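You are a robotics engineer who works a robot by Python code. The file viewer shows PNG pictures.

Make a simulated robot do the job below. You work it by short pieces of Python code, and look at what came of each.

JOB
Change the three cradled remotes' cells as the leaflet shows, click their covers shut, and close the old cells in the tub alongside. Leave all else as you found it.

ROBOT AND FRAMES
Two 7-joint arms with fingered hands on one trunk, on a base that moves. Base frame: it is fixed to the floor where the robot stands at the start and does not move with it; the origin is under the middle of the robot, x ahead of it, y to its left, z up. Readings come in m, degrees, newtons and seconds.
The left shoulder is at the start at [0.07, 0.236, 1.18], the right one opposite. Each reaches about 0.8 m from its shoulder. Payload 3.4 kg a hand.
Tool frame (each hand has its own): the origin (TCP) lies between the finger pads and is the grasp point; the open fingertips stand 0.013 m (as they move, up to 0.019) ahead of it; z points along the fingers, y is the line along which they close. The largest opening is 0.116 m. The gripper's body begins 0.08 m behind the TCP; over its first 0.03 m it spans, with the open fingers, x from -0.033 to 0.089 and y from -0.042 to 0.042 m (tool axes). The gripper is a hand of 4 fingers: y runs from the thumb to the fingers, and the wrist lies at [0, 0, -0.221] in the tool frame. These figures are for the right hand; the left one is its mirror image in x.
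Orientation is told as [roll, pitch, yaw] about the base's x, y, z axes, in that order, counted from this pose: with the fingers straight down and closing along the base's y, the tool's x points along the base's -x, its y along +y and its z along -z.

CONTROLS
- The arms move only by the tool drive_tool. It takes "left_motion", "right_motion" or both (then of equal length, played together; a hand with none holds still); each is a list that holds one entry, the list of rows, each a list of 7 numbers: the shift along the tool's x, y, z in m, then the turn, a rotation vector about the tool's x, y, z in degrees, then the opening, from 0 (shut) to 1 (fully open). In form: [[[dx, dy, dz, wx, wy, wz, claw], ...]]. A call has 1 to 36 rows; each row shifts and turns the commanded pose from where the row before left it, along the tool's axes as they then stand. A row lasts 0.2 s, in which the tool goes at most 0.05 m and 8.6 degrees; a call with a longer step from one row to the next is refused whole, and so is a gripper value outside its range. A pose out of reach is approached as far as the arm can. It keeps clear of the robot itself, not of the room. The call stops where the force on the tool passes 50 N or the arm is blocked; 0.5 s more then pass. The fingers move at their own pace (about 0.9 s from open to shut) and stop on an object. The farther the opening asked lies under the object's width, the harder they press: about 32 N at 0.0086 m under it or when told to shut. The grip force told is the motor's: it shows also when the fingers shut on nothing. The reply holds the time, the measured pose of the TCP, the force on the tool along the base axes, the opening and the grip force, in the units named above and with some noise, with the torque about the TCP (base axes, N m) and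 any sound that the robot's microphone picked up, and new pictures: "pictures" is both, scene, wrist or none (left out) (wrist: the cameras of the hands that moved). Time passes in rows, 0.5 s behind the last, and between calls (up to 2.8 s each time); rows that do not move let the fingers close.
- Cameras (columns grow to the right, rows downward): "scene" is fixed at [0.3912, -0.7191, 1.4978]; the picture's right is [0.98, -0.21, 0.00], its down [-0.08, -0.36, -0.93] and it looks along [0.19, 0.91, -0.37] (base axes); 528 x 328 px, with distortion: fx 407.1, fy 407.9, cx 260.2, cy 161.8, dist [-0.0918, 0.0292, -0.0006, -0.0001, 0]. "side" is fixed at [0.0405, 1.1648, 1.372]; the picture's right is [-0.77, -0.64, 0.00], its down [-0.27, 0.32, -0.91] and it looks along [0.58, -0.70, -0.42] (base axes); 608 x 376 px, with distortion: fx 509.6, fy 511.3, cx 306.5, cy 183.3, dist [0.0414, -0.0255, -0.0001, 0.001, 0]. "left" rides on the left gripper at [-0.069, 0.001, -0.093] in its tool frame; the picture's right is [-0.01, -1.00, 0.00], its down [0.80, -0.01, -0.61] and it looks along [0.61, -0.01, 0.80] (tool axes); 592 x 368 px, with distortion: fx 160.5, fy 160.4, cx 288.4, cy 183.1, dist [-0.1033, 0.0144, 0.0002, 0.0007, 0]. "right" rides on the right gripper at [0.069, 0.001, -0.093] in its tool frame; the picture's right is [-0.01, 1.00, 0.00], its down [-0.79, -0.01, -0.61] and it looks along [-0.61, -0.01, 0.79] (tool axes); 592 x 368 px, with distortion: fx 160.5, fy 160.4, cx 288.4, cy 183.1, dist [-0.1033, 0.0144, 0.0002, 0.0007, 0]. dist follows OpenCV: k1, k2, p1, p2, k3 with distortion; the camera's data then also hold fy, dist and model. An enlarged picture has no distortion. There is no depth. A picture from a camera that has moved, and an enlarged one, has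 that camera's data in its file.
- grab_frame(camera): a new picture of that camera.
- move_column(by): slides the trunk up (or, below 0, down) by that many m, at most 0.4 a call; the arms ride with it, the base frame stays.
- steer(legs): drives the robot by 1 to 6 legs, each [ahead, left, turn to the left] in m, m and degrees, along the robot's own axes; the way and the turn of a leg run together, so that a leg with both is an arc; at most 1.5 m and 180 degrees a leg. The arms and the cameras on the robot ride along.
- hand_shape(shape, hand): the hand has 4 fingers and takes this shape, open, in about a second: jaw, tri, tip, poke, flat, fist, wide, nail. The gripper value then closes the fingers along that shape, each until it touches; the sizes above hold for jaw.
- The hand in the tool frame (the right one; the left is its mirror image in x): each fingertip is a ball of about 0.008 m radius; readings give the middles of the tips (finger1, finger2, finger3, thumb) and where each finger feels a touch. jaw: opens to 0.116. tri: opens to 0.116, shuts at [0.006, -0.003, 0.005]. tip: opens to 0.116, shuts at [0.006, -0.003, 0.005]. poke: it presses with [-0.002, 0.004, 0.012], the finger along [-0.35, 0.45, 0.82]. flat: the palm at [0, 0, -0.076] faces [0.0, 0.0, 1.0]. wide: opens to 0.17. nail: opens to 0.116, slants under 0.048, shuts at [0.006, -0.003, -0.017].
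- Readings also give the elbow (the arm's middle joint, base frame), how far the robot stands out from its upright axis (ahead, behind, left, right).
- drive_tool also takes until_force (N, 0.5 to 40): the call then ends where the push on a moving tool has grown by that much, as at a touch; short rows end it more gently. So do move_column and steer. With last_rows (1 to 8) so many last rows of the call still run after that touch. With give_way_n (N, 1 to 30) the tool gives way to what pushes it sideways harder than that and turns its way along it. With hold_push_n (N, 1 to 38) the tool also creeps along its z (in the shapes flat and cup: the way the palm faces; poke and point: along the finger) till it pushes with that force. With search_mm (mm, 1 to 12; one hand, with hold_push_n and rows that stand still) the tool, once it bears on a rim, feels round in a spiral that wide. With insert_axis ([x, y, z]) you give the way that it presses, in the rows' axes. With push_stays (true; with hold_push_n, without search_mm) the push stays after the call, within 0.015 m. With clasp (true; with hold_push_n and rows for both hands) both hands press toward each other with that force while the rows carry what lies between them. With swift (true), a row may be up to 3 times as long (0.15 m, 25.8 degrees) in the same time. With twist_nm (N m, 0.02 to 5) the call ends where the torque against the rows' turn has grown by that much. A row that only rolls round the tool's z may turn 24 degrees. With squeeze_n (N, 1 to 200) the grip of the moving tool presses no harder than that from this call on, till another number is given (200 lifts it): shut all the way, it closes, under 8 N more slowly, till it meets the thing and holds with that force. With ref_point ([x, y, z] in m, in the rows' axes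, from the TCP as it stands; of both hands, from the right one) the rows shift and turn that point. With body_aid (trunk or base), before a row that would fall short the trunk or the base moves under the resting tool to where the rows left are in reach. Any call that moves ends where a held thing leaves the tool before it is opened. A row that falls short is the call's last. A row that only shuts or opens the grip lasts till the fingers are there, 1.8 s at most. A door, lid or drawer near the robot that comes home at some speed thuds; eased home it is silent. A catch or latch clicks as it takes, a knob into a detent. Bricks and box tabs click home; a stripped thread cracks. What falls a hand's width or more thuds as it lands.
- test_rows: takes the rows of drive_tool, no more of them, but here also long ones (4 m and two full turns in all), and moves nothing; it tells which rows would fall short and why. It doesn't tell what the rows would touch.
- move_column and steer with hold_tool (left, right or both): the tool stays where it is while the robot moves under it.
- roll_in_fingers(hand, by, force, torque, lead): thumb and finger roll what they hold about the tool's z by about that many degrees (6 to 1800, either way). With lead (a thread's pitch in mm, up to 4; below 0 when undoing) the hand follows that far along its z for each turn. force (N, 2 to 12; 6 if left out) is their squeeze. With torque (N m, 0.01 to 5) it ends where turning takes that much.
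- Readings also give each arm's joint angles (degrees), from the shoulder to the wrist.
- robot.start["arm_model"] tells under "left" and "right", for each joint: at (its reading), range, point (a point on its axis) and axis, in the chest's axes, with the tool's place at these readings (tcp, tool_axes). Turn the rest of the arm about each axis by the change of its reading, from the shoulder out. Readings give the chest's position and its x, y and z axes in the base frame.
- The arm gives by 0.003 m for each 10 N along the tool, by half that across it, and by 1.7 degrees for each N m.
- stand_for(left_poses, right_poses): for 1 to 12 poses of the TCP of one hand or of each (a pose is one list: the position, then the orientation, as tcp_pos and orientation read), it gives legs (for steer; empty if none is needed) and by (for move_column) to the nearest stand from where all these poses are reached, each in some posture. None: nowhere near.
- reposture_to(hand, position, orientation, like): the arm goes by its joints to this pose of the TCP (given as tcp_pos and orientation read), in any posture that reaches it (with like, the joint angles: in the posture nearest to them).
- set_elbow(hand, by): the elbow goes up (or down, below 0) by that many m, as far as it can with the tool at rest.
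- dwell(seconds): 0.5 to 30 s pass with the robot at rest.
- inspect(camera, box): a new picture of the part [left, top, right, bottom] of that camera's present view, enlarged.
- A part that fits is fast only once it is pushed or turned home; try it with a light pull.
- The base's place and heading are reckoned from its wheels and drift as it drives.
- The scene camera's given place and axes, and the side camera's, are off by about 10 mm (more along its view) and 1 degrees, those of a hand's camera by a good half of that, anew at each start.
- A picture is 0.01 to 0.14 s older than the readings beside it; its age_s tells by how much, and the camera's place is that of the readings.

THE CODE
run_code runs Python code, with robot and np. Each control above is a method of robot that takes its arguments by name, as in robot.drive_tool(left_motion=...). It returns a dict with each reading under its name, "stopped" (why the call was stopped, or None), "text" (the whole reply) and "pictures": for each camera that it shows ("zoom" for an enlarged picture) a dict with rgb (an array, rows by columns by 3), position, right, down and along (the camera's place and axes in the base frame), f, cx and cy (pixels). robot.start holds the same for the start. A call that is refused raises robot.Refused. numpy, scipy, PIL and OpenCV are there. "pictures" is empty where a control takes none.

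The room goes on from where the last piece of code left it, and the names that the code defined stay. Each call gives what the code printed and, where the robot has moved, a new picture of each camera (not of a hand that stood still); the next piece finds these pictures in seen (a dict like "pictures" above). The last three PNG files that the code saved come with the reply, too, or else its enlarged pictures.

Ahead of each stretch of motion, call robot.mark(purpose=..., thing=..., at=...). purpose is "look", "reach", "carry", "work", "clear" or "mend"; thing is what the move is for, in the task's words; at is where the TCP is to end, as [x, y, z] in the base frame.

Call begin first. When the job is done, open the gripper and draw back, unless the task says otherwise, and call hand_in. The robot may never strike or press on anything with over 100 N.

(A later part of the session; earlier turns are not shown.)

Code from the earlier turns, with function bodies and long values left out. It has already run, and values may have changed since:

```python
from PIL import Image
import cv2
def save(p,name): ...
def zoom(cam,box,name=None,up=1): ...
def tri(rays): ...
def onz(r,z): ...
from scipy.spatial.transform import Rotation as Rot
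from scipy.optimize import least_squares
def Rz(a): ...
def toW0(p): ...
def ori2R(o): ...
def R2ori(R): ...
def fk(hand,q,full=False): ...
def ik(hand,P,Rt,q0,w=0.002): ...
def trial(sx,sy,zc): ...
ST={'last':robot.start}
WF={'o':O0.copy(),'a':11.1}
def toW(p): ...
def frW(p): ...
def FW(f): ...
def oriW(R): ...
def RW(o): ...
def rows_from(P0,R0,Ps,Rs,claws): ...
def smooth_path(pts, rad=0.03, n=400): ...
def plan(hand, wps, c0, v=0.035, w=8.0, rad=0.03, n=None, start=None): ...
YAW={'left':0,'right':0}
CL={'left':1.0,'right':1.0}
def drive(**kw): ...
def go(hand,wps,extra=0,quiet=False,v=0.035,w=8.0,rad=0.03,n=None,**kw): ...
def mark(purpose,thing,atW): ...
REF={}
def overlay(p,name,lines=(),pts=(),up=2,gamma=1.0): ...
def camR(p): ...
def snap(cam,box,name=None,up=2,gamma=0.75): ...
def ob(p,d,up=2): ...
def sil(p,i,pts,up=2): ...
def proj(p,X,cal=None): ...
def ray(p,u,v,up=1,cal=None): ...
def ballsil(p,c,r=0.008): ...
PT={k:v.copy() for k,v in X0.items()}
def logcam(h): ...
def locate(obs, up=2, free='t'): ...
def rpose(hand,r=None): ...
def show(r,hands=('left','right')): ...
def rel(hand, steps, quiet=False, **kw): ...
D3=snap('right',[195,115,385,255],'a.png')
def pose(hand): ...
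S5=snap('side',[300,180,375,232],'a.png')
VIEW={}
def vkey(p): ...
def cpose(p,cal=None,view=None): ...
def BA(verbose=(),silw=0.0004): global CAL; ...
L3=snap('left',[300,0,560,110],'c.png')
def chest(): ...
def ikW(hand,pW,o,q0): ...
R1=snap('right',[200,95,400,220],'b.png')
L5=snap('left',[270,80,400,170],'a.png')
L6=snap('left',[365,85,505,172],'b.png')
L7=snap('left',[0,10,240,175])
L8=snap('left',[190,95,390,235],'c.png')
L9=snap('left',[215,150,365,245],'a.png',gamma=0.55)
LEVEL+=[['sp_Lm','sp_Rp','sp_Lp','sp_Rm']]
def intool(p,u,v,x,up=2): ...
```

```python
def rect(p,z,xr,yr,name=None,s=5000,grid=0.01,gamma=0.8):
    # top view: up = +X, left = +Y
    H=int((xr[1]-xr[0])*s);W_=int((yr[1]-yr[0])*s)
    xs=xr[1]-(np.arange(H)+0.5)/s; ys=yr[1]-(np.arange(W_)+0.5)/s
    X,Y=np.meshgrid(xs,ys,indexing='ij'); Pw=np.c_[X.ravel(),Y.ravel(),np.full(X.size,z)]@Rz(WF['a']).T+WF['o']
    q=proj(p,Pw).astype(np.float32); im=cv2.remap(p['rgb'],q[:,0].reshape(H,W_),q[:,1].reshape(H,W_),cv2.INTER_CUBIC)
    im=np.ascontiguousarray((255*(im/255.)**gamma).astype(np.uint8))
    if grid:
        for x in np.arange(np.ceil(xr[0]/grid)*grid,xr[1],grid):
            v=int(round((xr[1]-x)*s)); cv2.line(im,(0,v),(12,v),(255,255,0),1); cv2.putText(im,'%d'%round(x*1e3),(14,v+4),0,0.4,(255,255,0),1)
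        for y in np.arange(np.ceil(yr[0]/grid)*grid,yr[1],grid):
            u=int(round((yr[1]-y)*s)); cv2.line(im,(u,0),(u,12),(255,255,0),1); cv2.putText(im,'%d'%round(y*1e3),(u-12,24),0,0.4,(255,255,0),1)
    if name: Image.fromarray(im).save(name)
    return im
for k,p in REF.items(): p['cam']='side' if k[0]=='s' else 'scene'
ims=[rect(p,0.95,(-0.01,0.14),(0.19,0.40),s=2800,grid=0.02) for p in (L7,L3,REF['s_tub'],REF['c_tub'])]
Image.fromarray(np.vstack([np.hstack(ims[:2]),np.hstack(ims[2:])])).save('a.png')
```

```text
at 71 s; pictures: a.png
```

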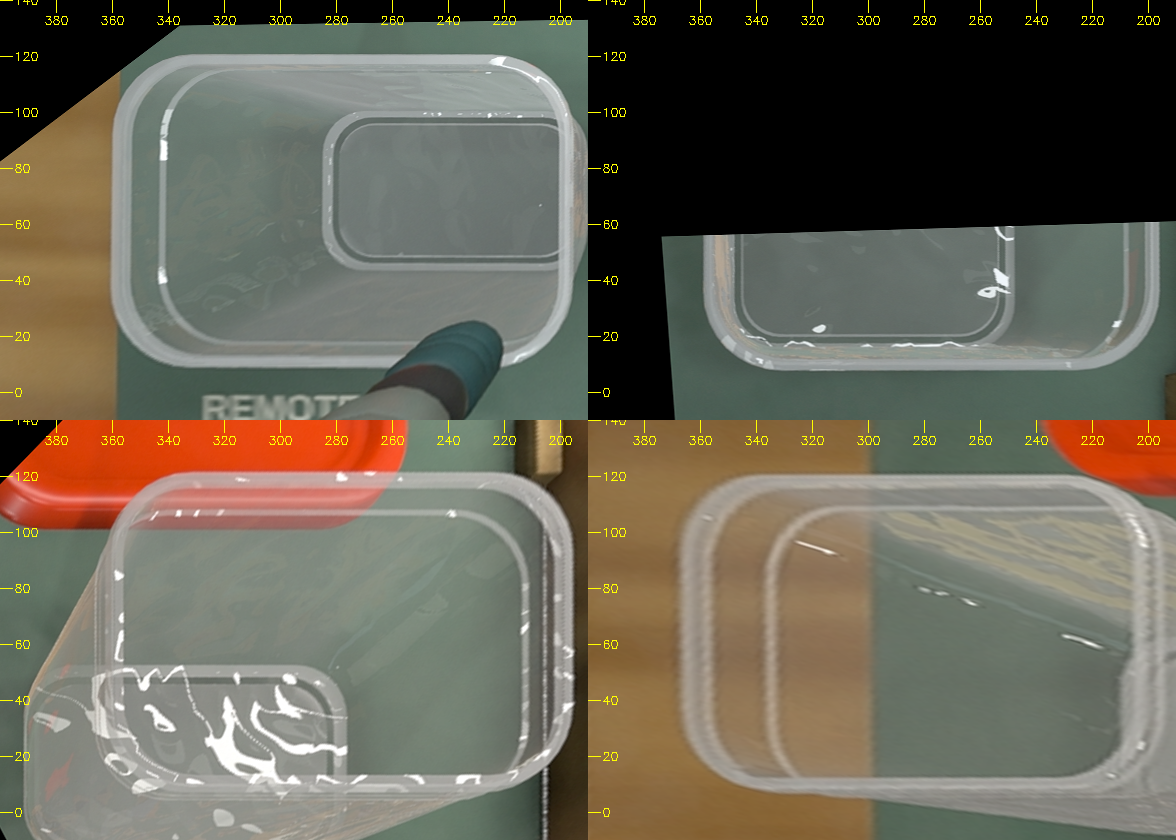

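```python
PAIR={'left':np.array([-0.019,0,0.0045]),'right':np.array([0.019,0,0.0045])}
def tcp_for(hand,M,o):
    R=Rz(WF['a']).T@RW(o); return np.array(M)-R@PAIR[hand]
mark('reach','old cell of the television remote',[0.011,0.102,0.933])
r=robot.hand_shape(shape='jaw',hand='left'); ST['last'].update(r); CL['left']=1.0
oL=[-16,4,0]; M=np.array([0.0296,0.102,0.9277]); T=tcp_for('left',M,oL); print(T)
r=go('left',[(T+[0,0,0.03],[-12,3,0],0.2),(T+[0,0,0.012],oL,0.09)],n=5,extra=2)
L11=snap('left',[230,120,350,200],'a.png',gamma=0.6)
snap('side',[275,205,345,255],'b.png',gamma=0.6)
```

```text
[0.0109 0.1032 0.9333]
t 74.3 stopped None
  left W [0.0121 0.1018 0.9462] ori [-16.2   4.    0.1] (read [0.0126 0.1032 0.9466] ) F [ 0.2  0.5 -0.2] T [-0.01 -0.02  0.01] w 0.0134 g 13.6
   q [83.4, 43.9, -85.8, 109.7, -84.2, 78.2, -25.6] tips [[-0.0186, 0.0059, -0.0003], [0.0192, 0.0053, -0.0001], [0.019, -0.0057, 0.0003], [-0.0192, -0.0069, 0.0007]]
  > mean F(W) [-0.17 -0.03 -0.08]
at 74 s; pictures: scene, left, side, a.png, b.png
```

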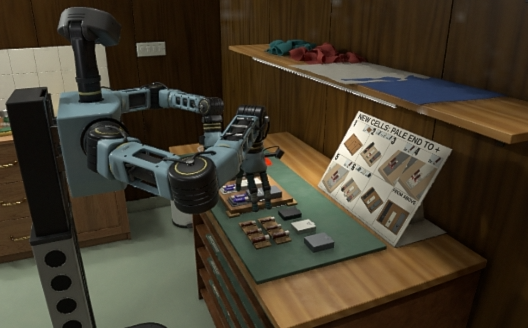

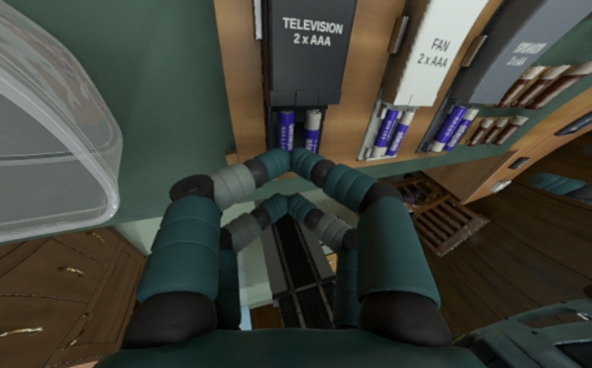

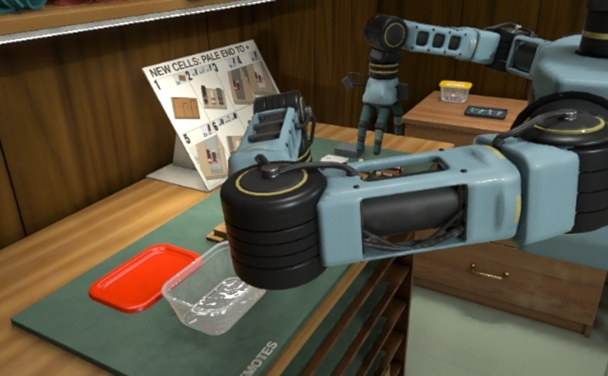

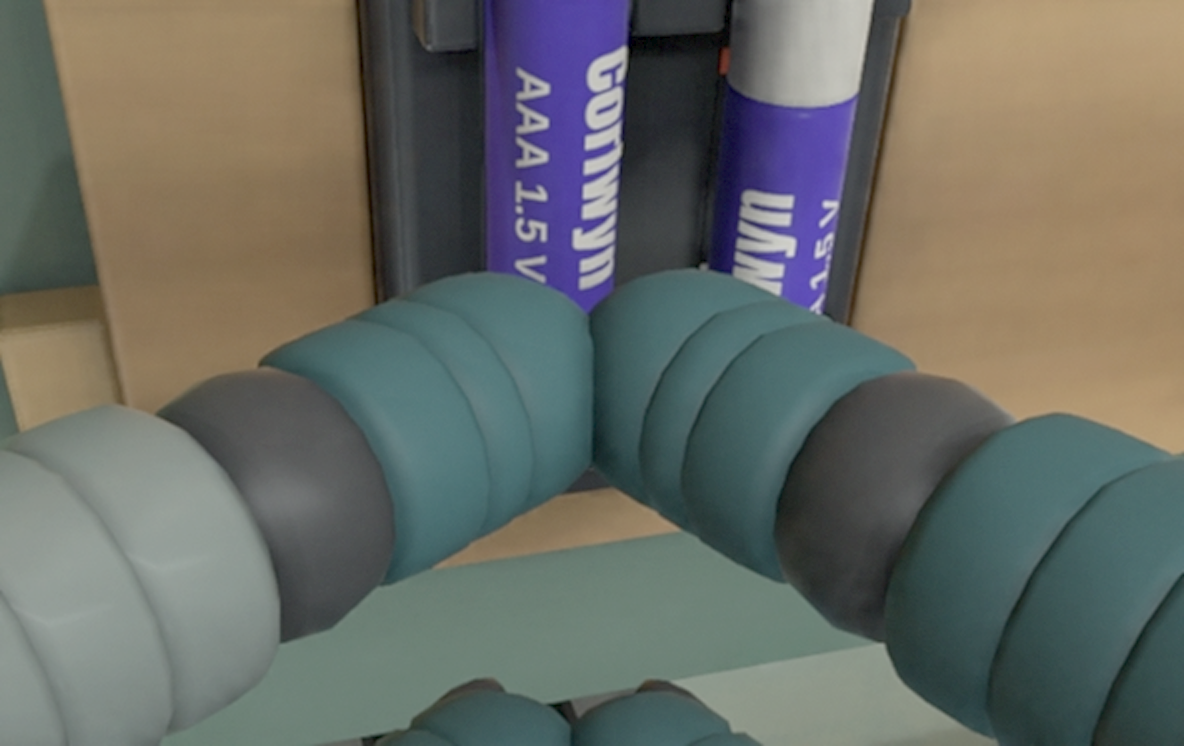

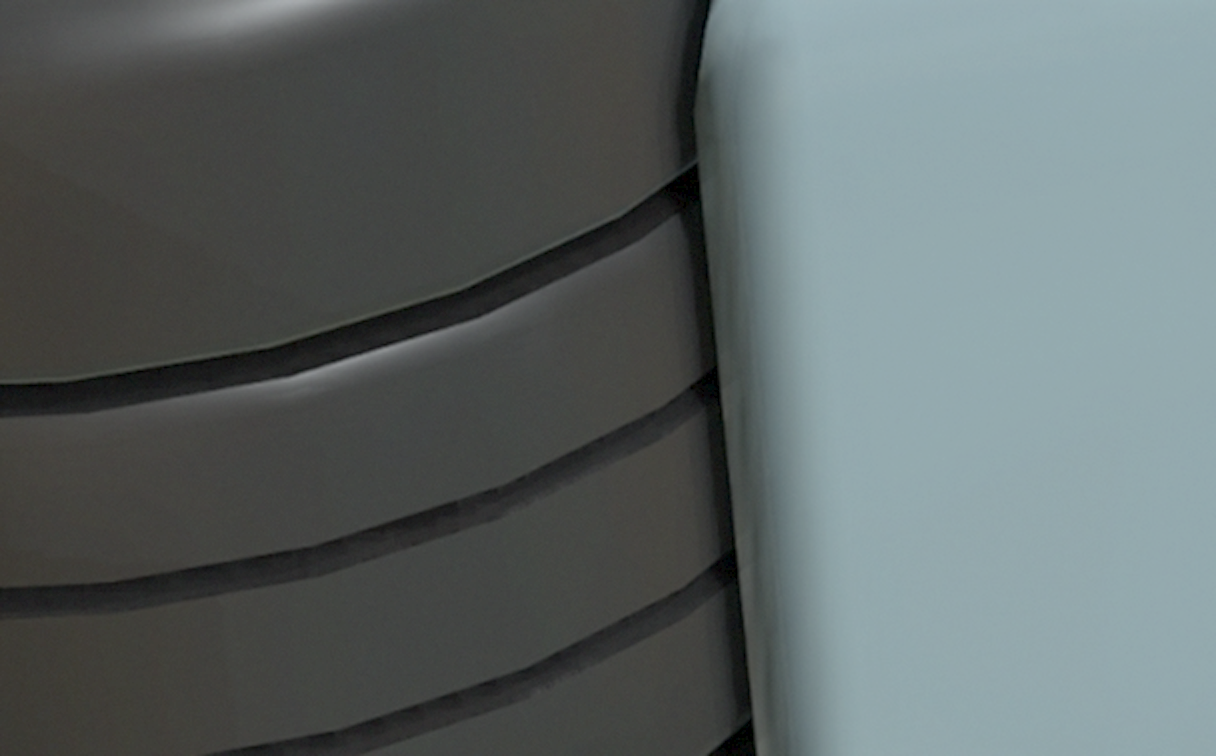

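```python
r=robot.dwell(seconds=0.5); ST['last'].update(r); show(r,('left',))
r=rel('left',[(0,0,0,0.13),(0,0,0),(0,0,0)])
L12=snap('left',[220,90,360,200],'a.png',gamma=0.6)
```

```text
t 74.8 stopped None
  left W [0.0121 0.1017 0.9461] ori [-16.2   4.    0.1] (read [0.0126 0.1031 0.9466] ) F [-0.   0.3  0. ] T [ 0.03 -0.02 -0.03] w 0.0088 g 0.0
   q [83.4, 43.9, -85.8, 109.7, -84.2, 78.2, -25.6] tips [[-0.0188, 0.0119, 0.0044], [0.019, 0.0124, 0.0054], [0.0194, -0.0117, 0.0044], [-0.0192, -0.013, 0.0046]]
  > mean F(W) [-0.03 -0.11 -0.11]
t 75.7 stopped None
  left W [0.0121 0.1017 0.9462] ori [-16.2   4.    0.1] (read [0.0126 0.1031 0.9466] ) F [0.6 0.4 0.2] T [-0.01  0.04  0.  ] w 0.0151 g 0.0
   q [83.4, 43.9, -85.8, 109.7, -84.2, 78.2, -25.6] tips [[-0.0194, 0.015, 0.0051], [0.0186, 0.0157, 0.0053], [0.0195, -0.0156, 0.0054], [-0.0196, -0.0159, 0.0054]]
  > mean F(W) [-0.05 -0.06 -0.16]
at 76 s; pictures: scene, side, a.png
```

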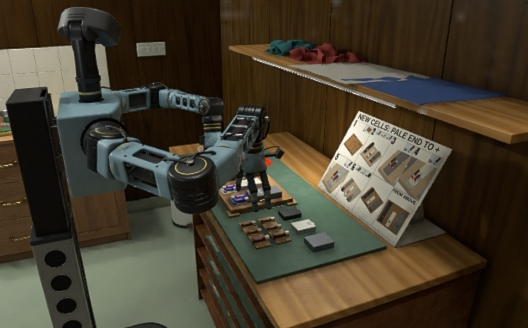

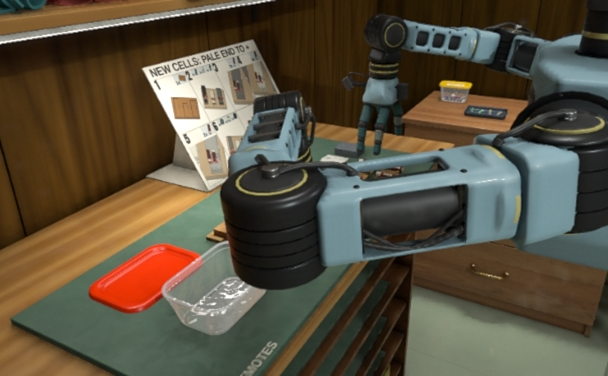

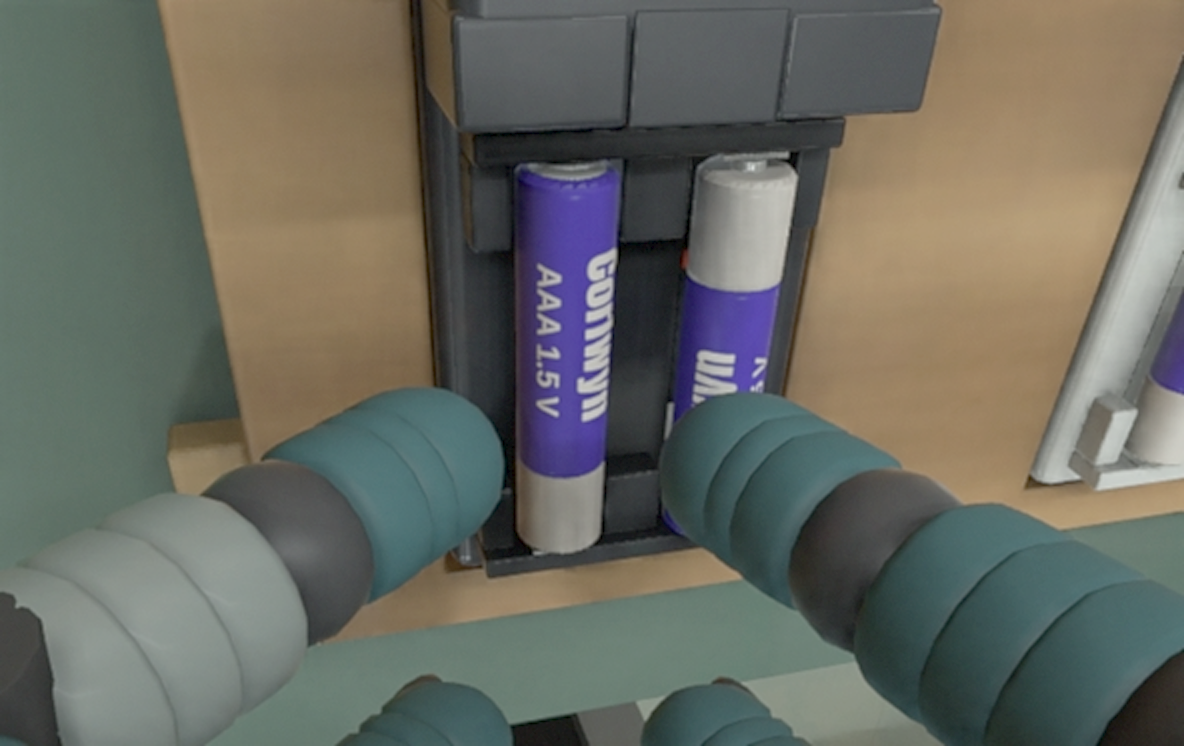

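```python
def locate(obs,up=2,quiet=False):
    p0=obs[0][0]; P=p0['P']
    def f(x):
        res=[]
        for p,d in obs:
            cpose(p)
            o,M=cpose(p,None,{}); dR=Rot.from_rotvec(Rz(WF['a'])@x[3:]).as_matrix()
            o2=P+Rz(WF['a'])@x[:3]+dR@(o-P); M2=dR@M
            for k,(u,v) in d.items():
                X=PT[k] if isinstance(k,str) else frW(k); Y=(X-o2)@M2
                q=np.array([p['cx'],p['cy']])+p['f']*Y[:2]/Y[2]; res+=list((q-[(u+0.5)/up-0.5,(v+0.5)/up-0.5])/1.0)
        return np.r_[res,x[3:]/np.radians(0.15),x[:3]/0.002]
    s=least_squares(f,np.zeros(6),x_scale=0.001,loss='soft_l1',f_scale=2)
    Rw=Rot.from_rotvec(s.x[3:]).as_matrix()@Rz(WF['a']).T@p0['R']; Pw=toW(P)+s.x[:3]
    VIEW[p0['vk']]=np.r_[Rz(WF['a'])@s.x[:3],Rz(WF['a'])@s.x[3:]]
    print('shift mm',(s.x[:3]*1e3).round(2),'rot',np.degrees(s.x[3:]).round(2),'res',s.fun[:-6].round(1),'\n true tcp',Pw,'ori',R2ori(Rw).round(2))
    return Pw,Rw
Pw,Rw=locate([(L12,{'tv_bl':(457,130),'tv_br':(921,109),'tv_Lm':(569,170),'tv_Rp':(750,168),'fan_pl':(1024,487),'tv_pl':(445,569),'tv_wnl':(488,577)})])
tips=np.array(ST['last']['left_fingertips']); print(Pw+tips@Rw.T)
# check the near tips against the picture
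print(intool(L12,422,470,-0.019),intool(L12,743,472,-0.019))
inner=Pw+Rw@np.array([-0.019,-0.013,0.005]); d=np.array([0.0296,0.0893,0.9313])-inner; print('inner',inner,d)
```

```text
shift mm [-0.54  2.8   1.08] rot [ 0.1   0.02 -0.07] res [ 1.1  0.9 -0.  -0.1 -0.3 -1.1 -0.2 -1.2 -0.8  0.5 -0.1  0.4 -0.2  0.9] 
 true tcp [0.0111 0.1031 0.9468] ori [-16.02   4.1    0.1 ]
[[ 0.0298  0.1162  0.9364]
 [-0.0082  0.1167  0.9388]
 [-0.0084  0.0866  0.9473]
 [ 0.0306  0.0864  0.9446]]
[-0.019   0.0154  0.0039] [-0.019  -0.0158  0.0041]
inner [0.03   0.0893 0.9443] [-0.0004  0.     -0.013 ]
at 76 s; pictures: none, as the robot has not moved
```

```python
r=rel('left',[(-0.0002,0,-0.003,0.1),(-0.0002,0,-0.003)]+[(0,0,-0.002)]*2+[(0,0,-0.001)]*7,until_force=3)
L13=snap('left',[220,110,360,210],'a.png',gamma=0.6)
```

```text
t 78.4 stopped stopped in row 11 (left hand): the force on the tool changed by as much as was asked; the commanded pose now lies on the row's line, as far along as the tool got
  left W [0.0123 0.1022 0.9308] ori [-16.    3.9   0.1] (read [0.0116 0.1034 0.9314] ) F [0.6 1.  2.1] T [ 0.04 -0.08  0.02] w 0.0121 g 0.0
   q [82.0, 43.8, -86.7, 109.3, -85.9, 76.8, -26.1] tips [[-0.0186, 0.0131, 0.0042], [0.0192, 0.0142, 0.0033], [0.0189, -0.0144, 0.005], [-0.0188, -0.0129, 0.0037]]
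  > left_touch: [[-0.0232, 0.0137, 0.0145], -, -, -]
  > stopped in row 11 (left hand): the force on the tool changed by as much as was asked; the commanded pose now lies on the row's line, as far along as the tool got
at 78 s; pictures: scene, left, side, a.png
```

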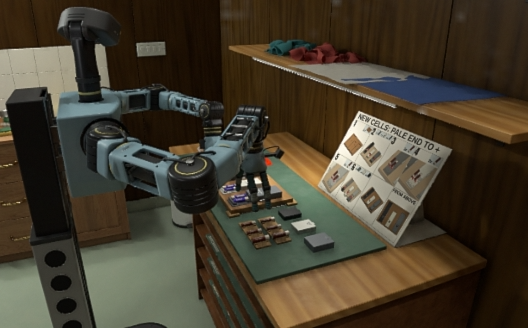

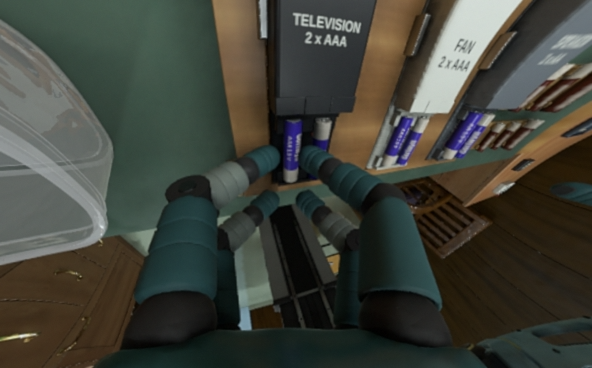

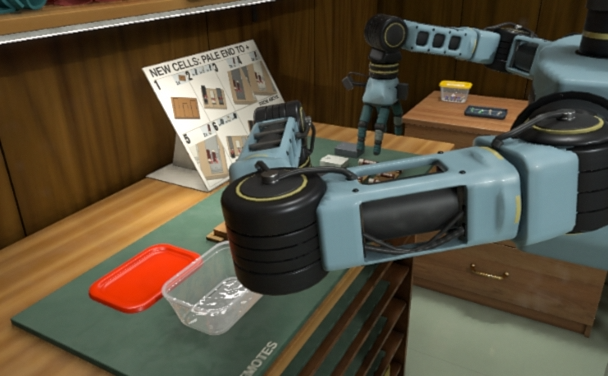

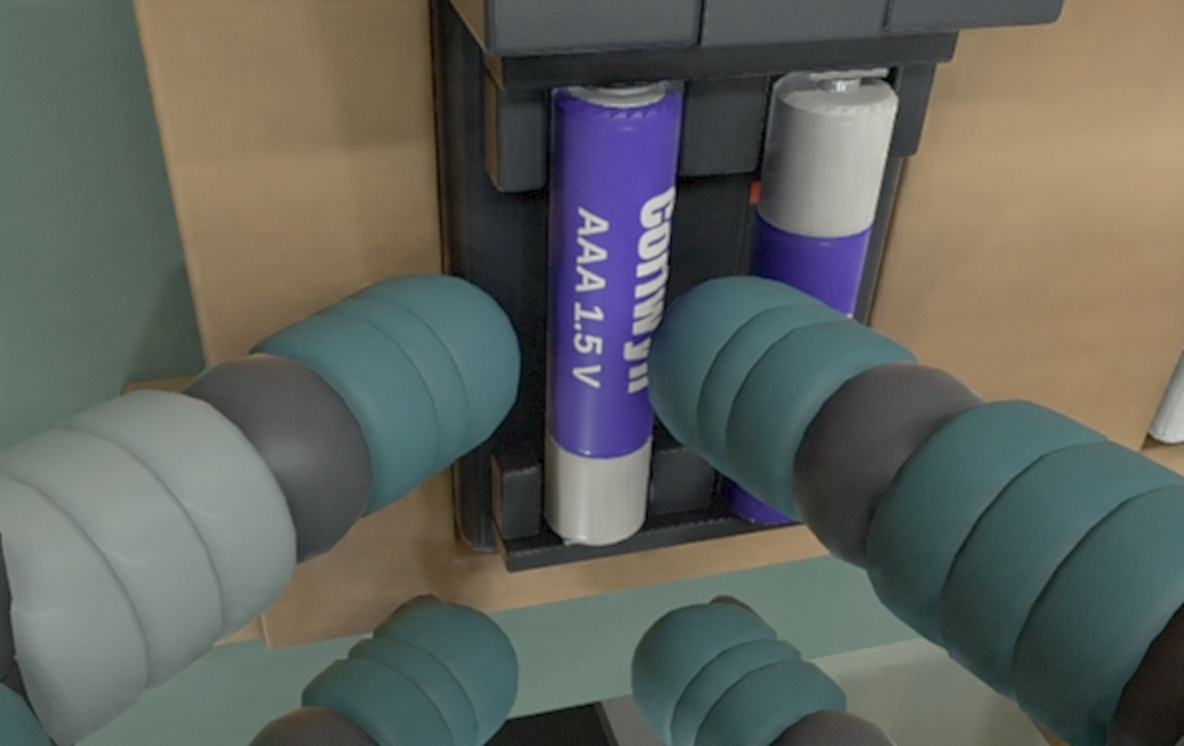

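```python
Pw,Rw=locate([(L13,{'tv_bl':(486,53),'tv_br':(1058,19),'tv_Lm':(616,95),'tv_Rp':(839,86),'tv_wnl':(508,571),'cr_nl':(269,647)})])
print('touch',Pw+Rw@np.array([-0.0232,0.0137,0.0145])); print(Pw+np.array(ST['last']['left_fingertips'])@Rw.T)
r=rel('left',[(0,0,0,0.0),(0,0,0),(0,0,0)],squeeze_n=20)
L14=snap('left',[220,110,360,210],'a.png',gamma=0.6)
```

```text
shift mm [-1.49  2.22  2.27] rot [ 0.07 -0.02 -0.05] res [ 0.7  1.5 -0.2  0.1  0.5 -2.1 -0.5 -0.6 -0.4  0.8 -0.6  0. ] 
 true tcp [0.0116 0.1033 0.9324] ori [-15.9    3.96   0.06]
touch [0.0335 0.1125 0.9132]
[[ 0.0296  0.1148  0.9235]
 [-0.0081  0.116   0.9267]
 [-0.0073  0.0881  0.9329]
 [ 0.0303  0.0899  0.9311]]
t 79.7 stopped None
  left W [0.0123 0.1026 0.9312] ori [-16.    3.9   0.1] (read [0.0116 0.1038 0.9318] ) F [-0.1  1.7  1.8] T [ 0.01 -0.05  0.05] w 0.0034 g 5.3
   q [82.0, 43.9, -86.7, 109.4, -85.8, 76.8, -26.0] tips [[-0.0195, 0.0102, 0.0049], [0.0196, 0.0075, 0.0038], [0.0195, -0.0063, 0.0037], [-0.0192, -0.0108, 0.0037]]
  > mean F(W) [0.26 1.29 2.46]
  > left_touch: [[-0.0179, 0.0108, 0.0134], -, -, [-0.0195, -0.0063, 0.0081]]
at 80 s; pictures: scene, left, side, a.png
```

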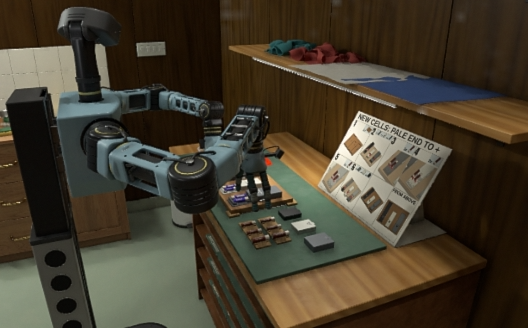

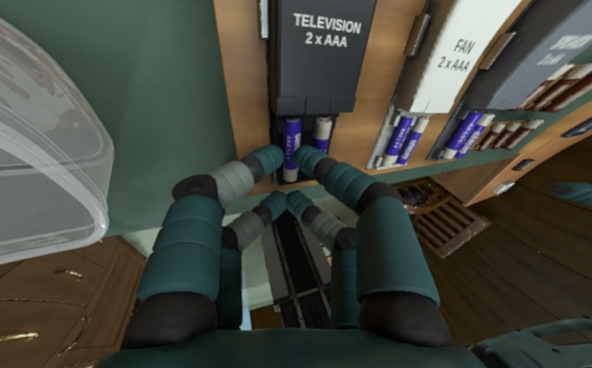

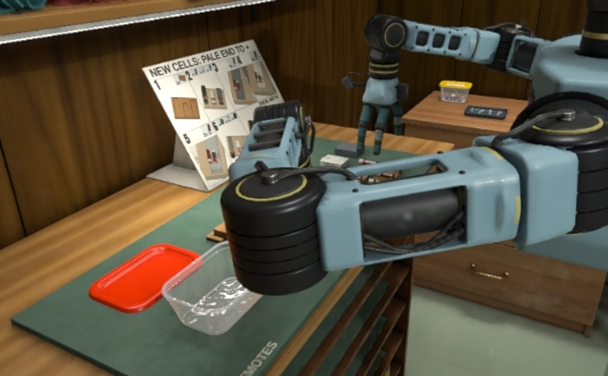

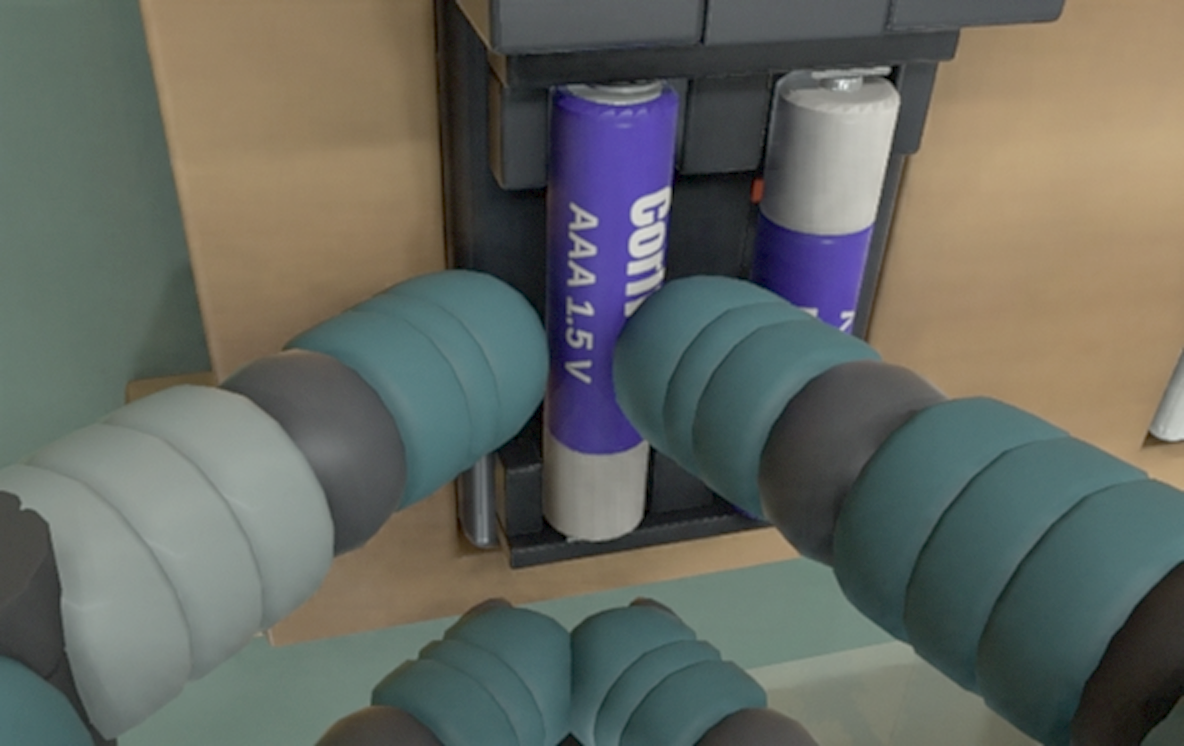

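```python
def goto_true(hand,Pw,Rw,wps,**kw):
    # plan from an image-located pose
    rows,Q=plan(hand,wps,CL[hand],kw.pop('v',0.035),kw.pop('w',8.0),kw.pop('rad',0.03),kw.pop('n',None),start=(frW(Pw),Rz(WF['a'])@Rw))
    rows+=[[0,0,0,0,0,0,rows[-1][6]]]*kw.pop('extra',0); YAW[hand]=Q[-1,5]; q=kw.pop('quiet',False)
    r=drive(**{hand+'_motion':[rows]},**kw)
    if not q: show(r,(hand,))
    return r
mark('mend','old cell of the television remote',[0.0106,0.1008,0.932])
Pw=Pw+[0,0.0004,0.0004]
P0,R0=frW(Pw),Rz(WF['a'])@Rw
T=tcp_for('left',[0.0296,0.1008,0.9305],[0,0,0])
seq=[(Pw+[0,0,0.001],[-16,4,0],0.065),(0.67*Pw+0.33*T+[0,0,0.0012],[-11,2.7,0],0.065),(0.33*Pw+0.67*T+[0,0,0.0008],[-5,1.3,0],0.065),(T,[0,0,0],0.065)]
rows=rows_from(P0,R0,[frW(s[0]) for s in seq],[RW(s[1]) for s in seq],[s[2] for s in seq])
r=drive(left_motion=[rows]); show(r,('left',))
L15=snap('left',[220,110,360,210],'a.png',gamma=0.6)
```

```text
t 81.3 stopped None
  left W [0.0108 0.0989 0.9338] ori [-0.1 -0.3  0.1] (read [0.0115 0.0997 0.9347] ) F [ 1.  -0.1  0.9] T [-0.01 -0.03 -0.01] w 0.0087 g 0.1
   q [87.9, 33.4, -91.5, 108.3, -92.8, 87.8, -15.8] tips [[-0.0197, 0.011, 0.004], [0.0196, 0.0122, 0.0044], [0.0185, -0.0108, 0.0034], [-0.0183, -0.0117, 0.0042]]
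at 81 s; pictures: scene, left, side, a.png
```

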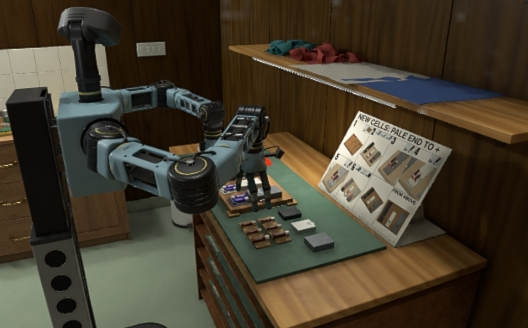

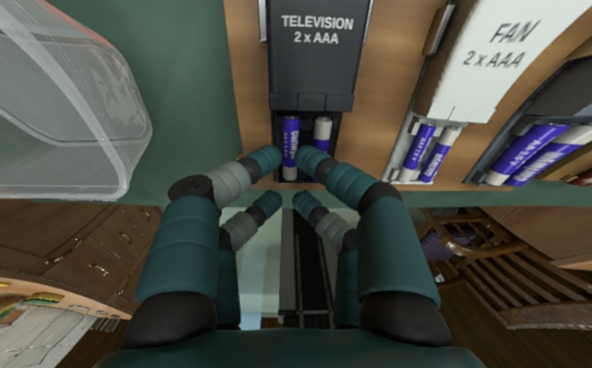

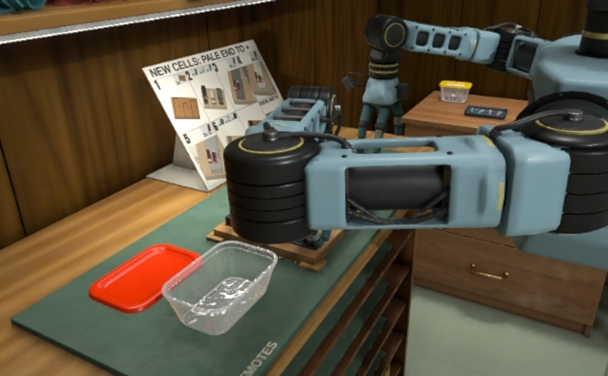

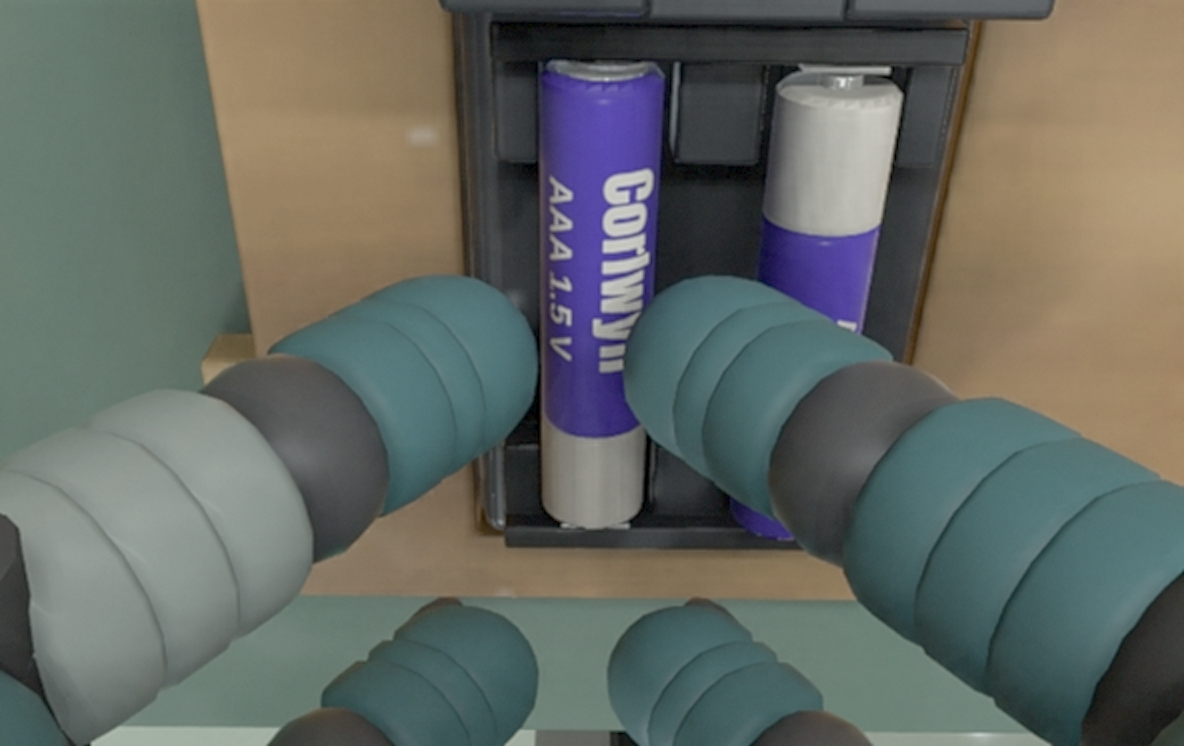

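```python
Pw,Rw=locate([(L15,{'tv_bl':(442,11),'tv_br':(1052,16),'tv_Rp':(845,83),'tv_wnl':(506,547)})])
mark('reach','old cell of the television remote',[0.0106,0.1008,0.931])
r=rel('left',[(0,0,-0.001)]*6,until_force=3.5)
r=rel('left',[(0,0,0,0.0),(0,0,0),(0,0,0)],squeeze_n=15)
L16=snap('left',[220,100,360,200],'a.png',gamma=0.6)
```

```text
shift mm [0.47 2.51 2.15] rot [0.03 0.03 0.03] res [ 0.4 -0.3  0.5  0.2 -1.7 -0.4  0.3  0.8] 
 true tcp [0.0105 0.1006 0.935 ] ori [-0.04 -0.15  0.04]
t 83.1 stopped stopped in row 6 (left hand): the force on the tool changed by as much as was asked; the commanded pose now lies on the row's line, as far along as the tool got
  left W [0.0107 0.1003 0.9319] ori [-0.2 -0.3  0. ] (read [0.0104 0.1016 0.9322] ) F [-0.1  0.6  1.7] T [ 0.01 -0.02  0.01] w 0.0073 g 0.2
   q [87.7, 33.5, -91.6, 108.5, -93.2, 87.5, -15.8] tips [[-0.0197, 0.011, 0.004], [0.0189, 0.012, 0.0053], [0.0185, -0.0108, 0.0034], [-0.019, -0.0112, 0.0046]]
  > left_touch: [-, -, -, [-0.0176, -0.0123, 0.0083]]
  > stopped in row 6 (left hand): the force on the tool changed by as much as was asked; the commanded pose now lies on the row's line, as far along as the tool got
t 84.7 stopped None
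  left W [0.0103 0.0995 0.932 ] ori [-0.2 -0.3  0.1] (read [0.0103 0.1009 0.9324] ) F [ 0.5 -0.5  3.7] T [-0.04 -0.05  0.  ] w 0.0025 g 4.8
   q [87.7, 33.5, -91.6, 108.5, -93.1, 87.5, -15.8] tips [[-0.0188, 0.004, 0.0031], [0.0188, 0.0048, 0.0038], [0.019, -0.0074, 0.0033], [-0.0185, -0.0077, 0.003]]
  > mean F(W) [-0.07  0.26  2.15]
  > left_touch: [[-0.0188, 0.001, 0.008], -, -, [-0.0178, -0.0059, 0.0088]]
at 85 s; pictures: scene, left, side, a.png
```

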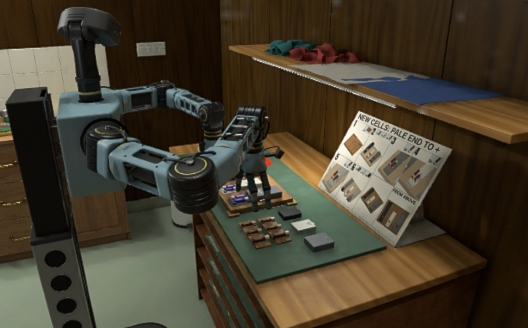

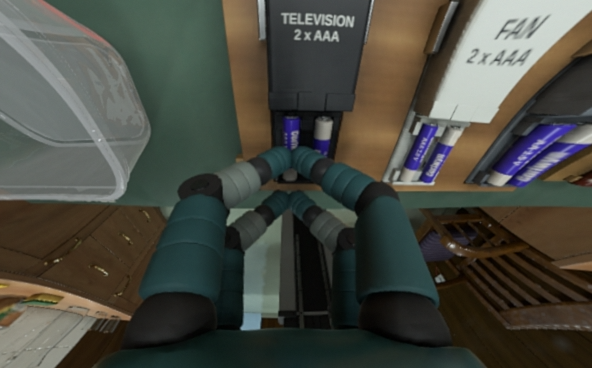

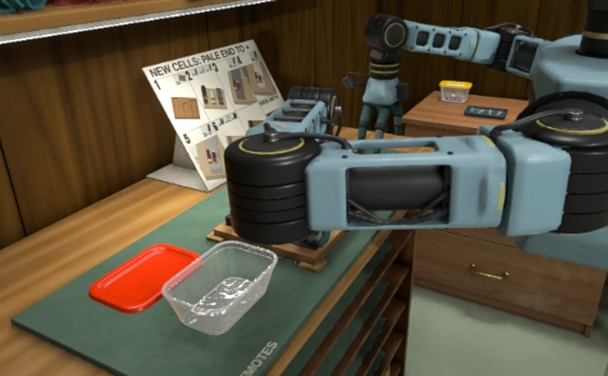

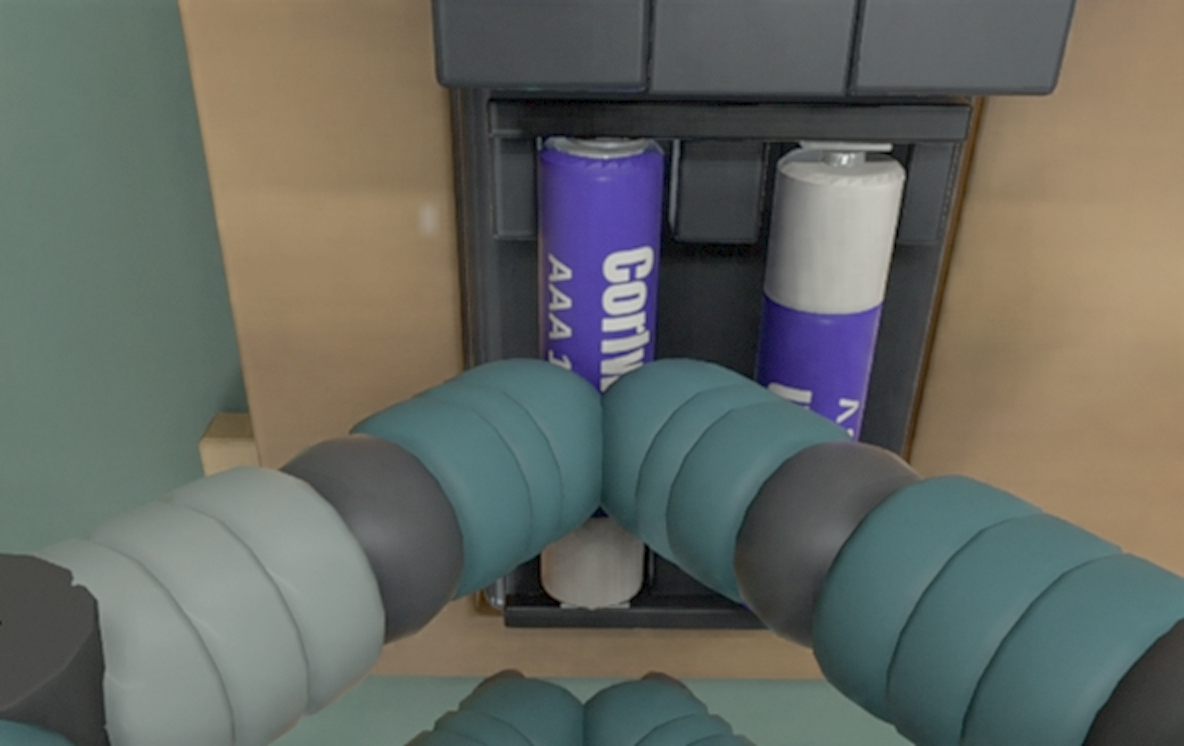

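```python
Pw,Rw=locate([(L16,{'tv_bl':(437,88),'tv_br':(1057,92),'tv_Rp':(845,160),'tv_wnl':(505,627)})])
tips=np.array(ST['last']['left_fingertips']); print(Pw+tips@Rw.T)
for t in ([-0.0188,0.001,0.008],[-0.0178,-0.0059,0.0088]): print('touch',Pw+Rw@np.array(t))
def cyl(p,c,r,x0,x1):
    t=np.linspace(0,2*np.pi,40); L=[]
    for x in (x0,x1): L.append(proj(p,np.array([frW([x,c[0]+r*np.cos(a),c[1]+r*np.sin(a)]) for a in t])))
    return L
lines=[ballsil(L16,frW(Pw+Rw@t),0.0075) for t in tips]+cyl(L16,(0.0795,0.9228),0.00525,0.0073,0.0505)+cyl(L16,(0.0993,0.9228),0.00525,0.0086,0.0518)
overlay(L16,'a.png',lines,gamma=0.6)
Pw15,Rw15=locate([(L15,{'tv_bl':(442,11),'tv_br':(1052,16),'tv_Rp':(845,83),'tv_wnl':(506,547)})])
overlay(L15,'b.png',[ballsil(L15,frW(Pw15+Rw15@t),0.0075) for t in L15['tips']],gamma=0.6)
snap('scene',[205,165,255,200],'c.png',gamma=0.6)
```

```text
shift mm [-0.4   2.2   1.49] rot [ 0.03  0.06 -0.06] res [ 1.  -0.7  0.1  0.3 -1.2 -0.3 -0.2  1.2] 
 true tcp [0.0099 0.1004 0.9331] ori [-0.1  -0.18  0.06]
[[ 0.0288  0.1044  0.9301]
 [-0.0088  0.1052  0.9293]
 [-0.009   0.093   0.9298]
 [ 0.0285  0.0927  0.9302]]
touch [0.0288 0.1014 0.9252]
touch [0.0278 0.0945 0.9244]
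shift mm [0.47 2.51 2.15] rot [0.03 0.03 0.03] res [ 0.4 -0.3  0.5  0.2 -1.7 -0.4  0.3  0.8] 
 true tcp [0.0105 0.1006 0.935 ] ori [-0.04 -0.15  0.04]
at 85 s; pictures: a.png, b.png, c.png
```

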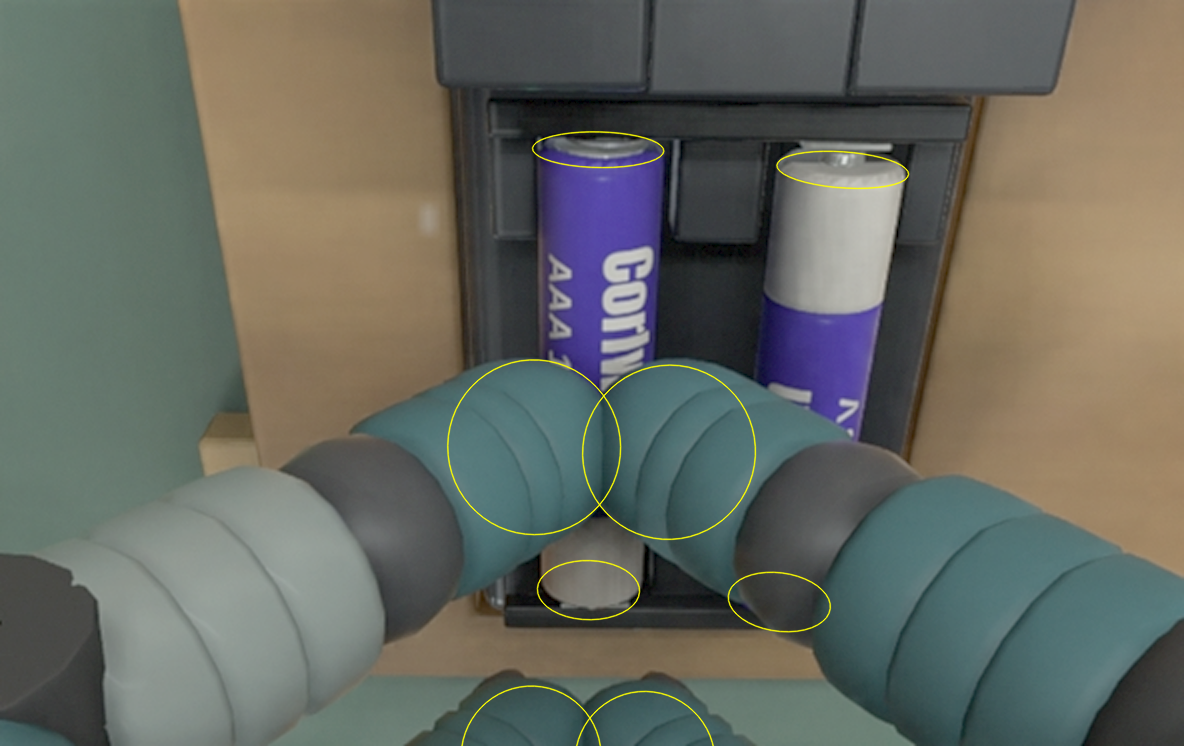

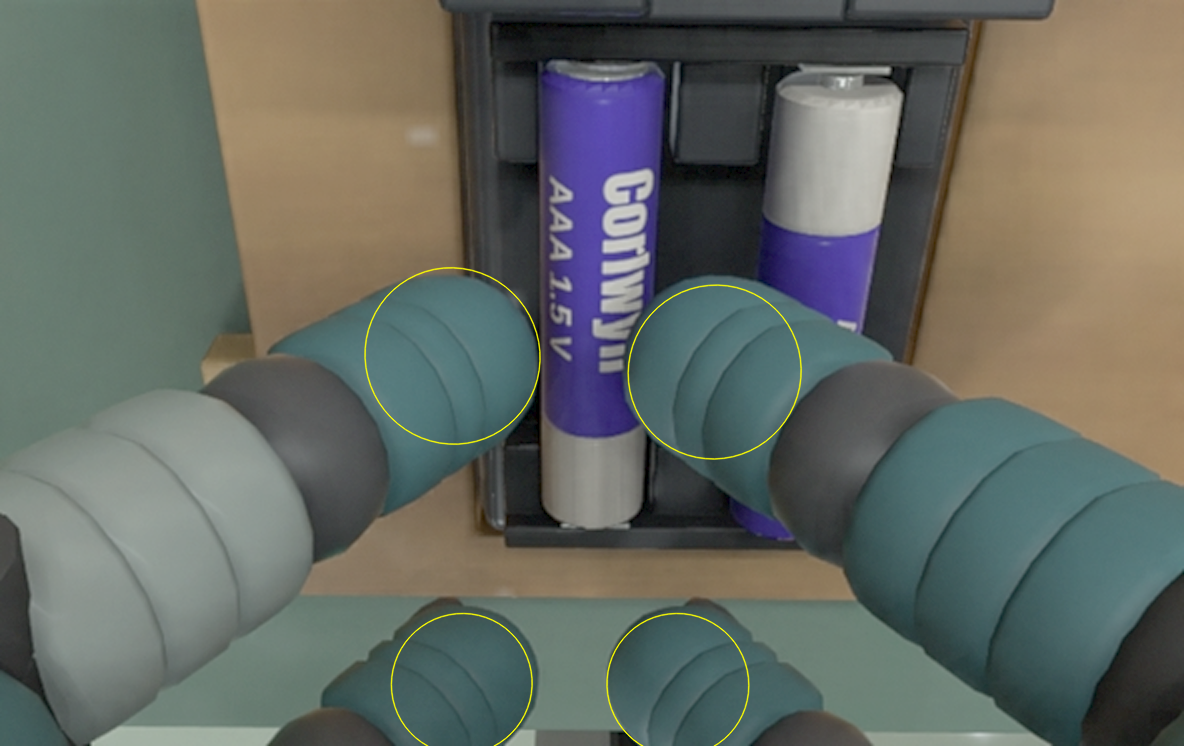

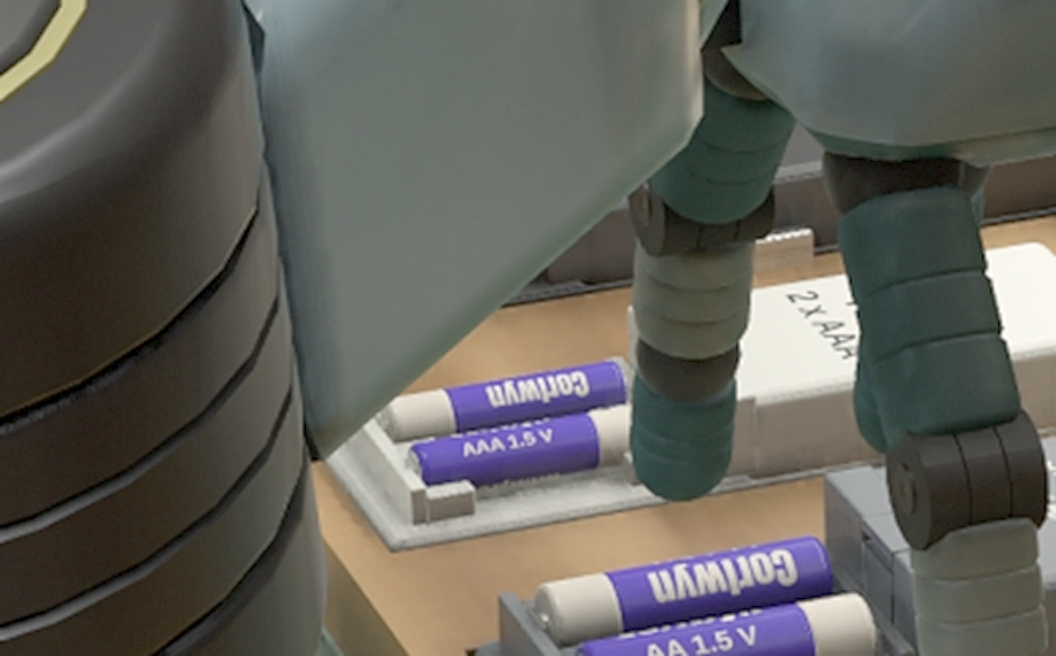

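```python
mark('carry','old cell of the television remote',[0.0106,0.1008,0.945])
r=rel('left',[(0,0,0.002)]*3+[(0,0,0)]*2)
L17=snap('left',[220,100,360,200],'a.png',gamma=0.6)
```

```text
t 86.0 stopped stopped in row 5 (left hand): the held thing left the tool; the commanded pose is now the measured one
  left W [0.0103 0.0988 0.936 ] ori [-0.2 -0.1  0.1] (read [0.0111 0.0998 0.937 ] ) F [-0.3  0.5 -1. ] T [ 0.02 -0.01  0.02] w 0.0 g 15.0
   q [88.0, 33.4, -91.2, 108.4, -92.6, 88.0, -15.7] tips [[-0.0188, 0.004, 0.0031], [0.0194, 0.005, 0.0046], [0.0187, -0.0047, 0.0046], [-0.0195, -0.0052, 0.0038]]
  > mean F(W) [-0.65  0.12  0.19]
  > stopped in row 5 (left hand): the held thing left the tool; the commanded pose is now the measured one
at 86 s; pictures: scene, left, side, a.png
```

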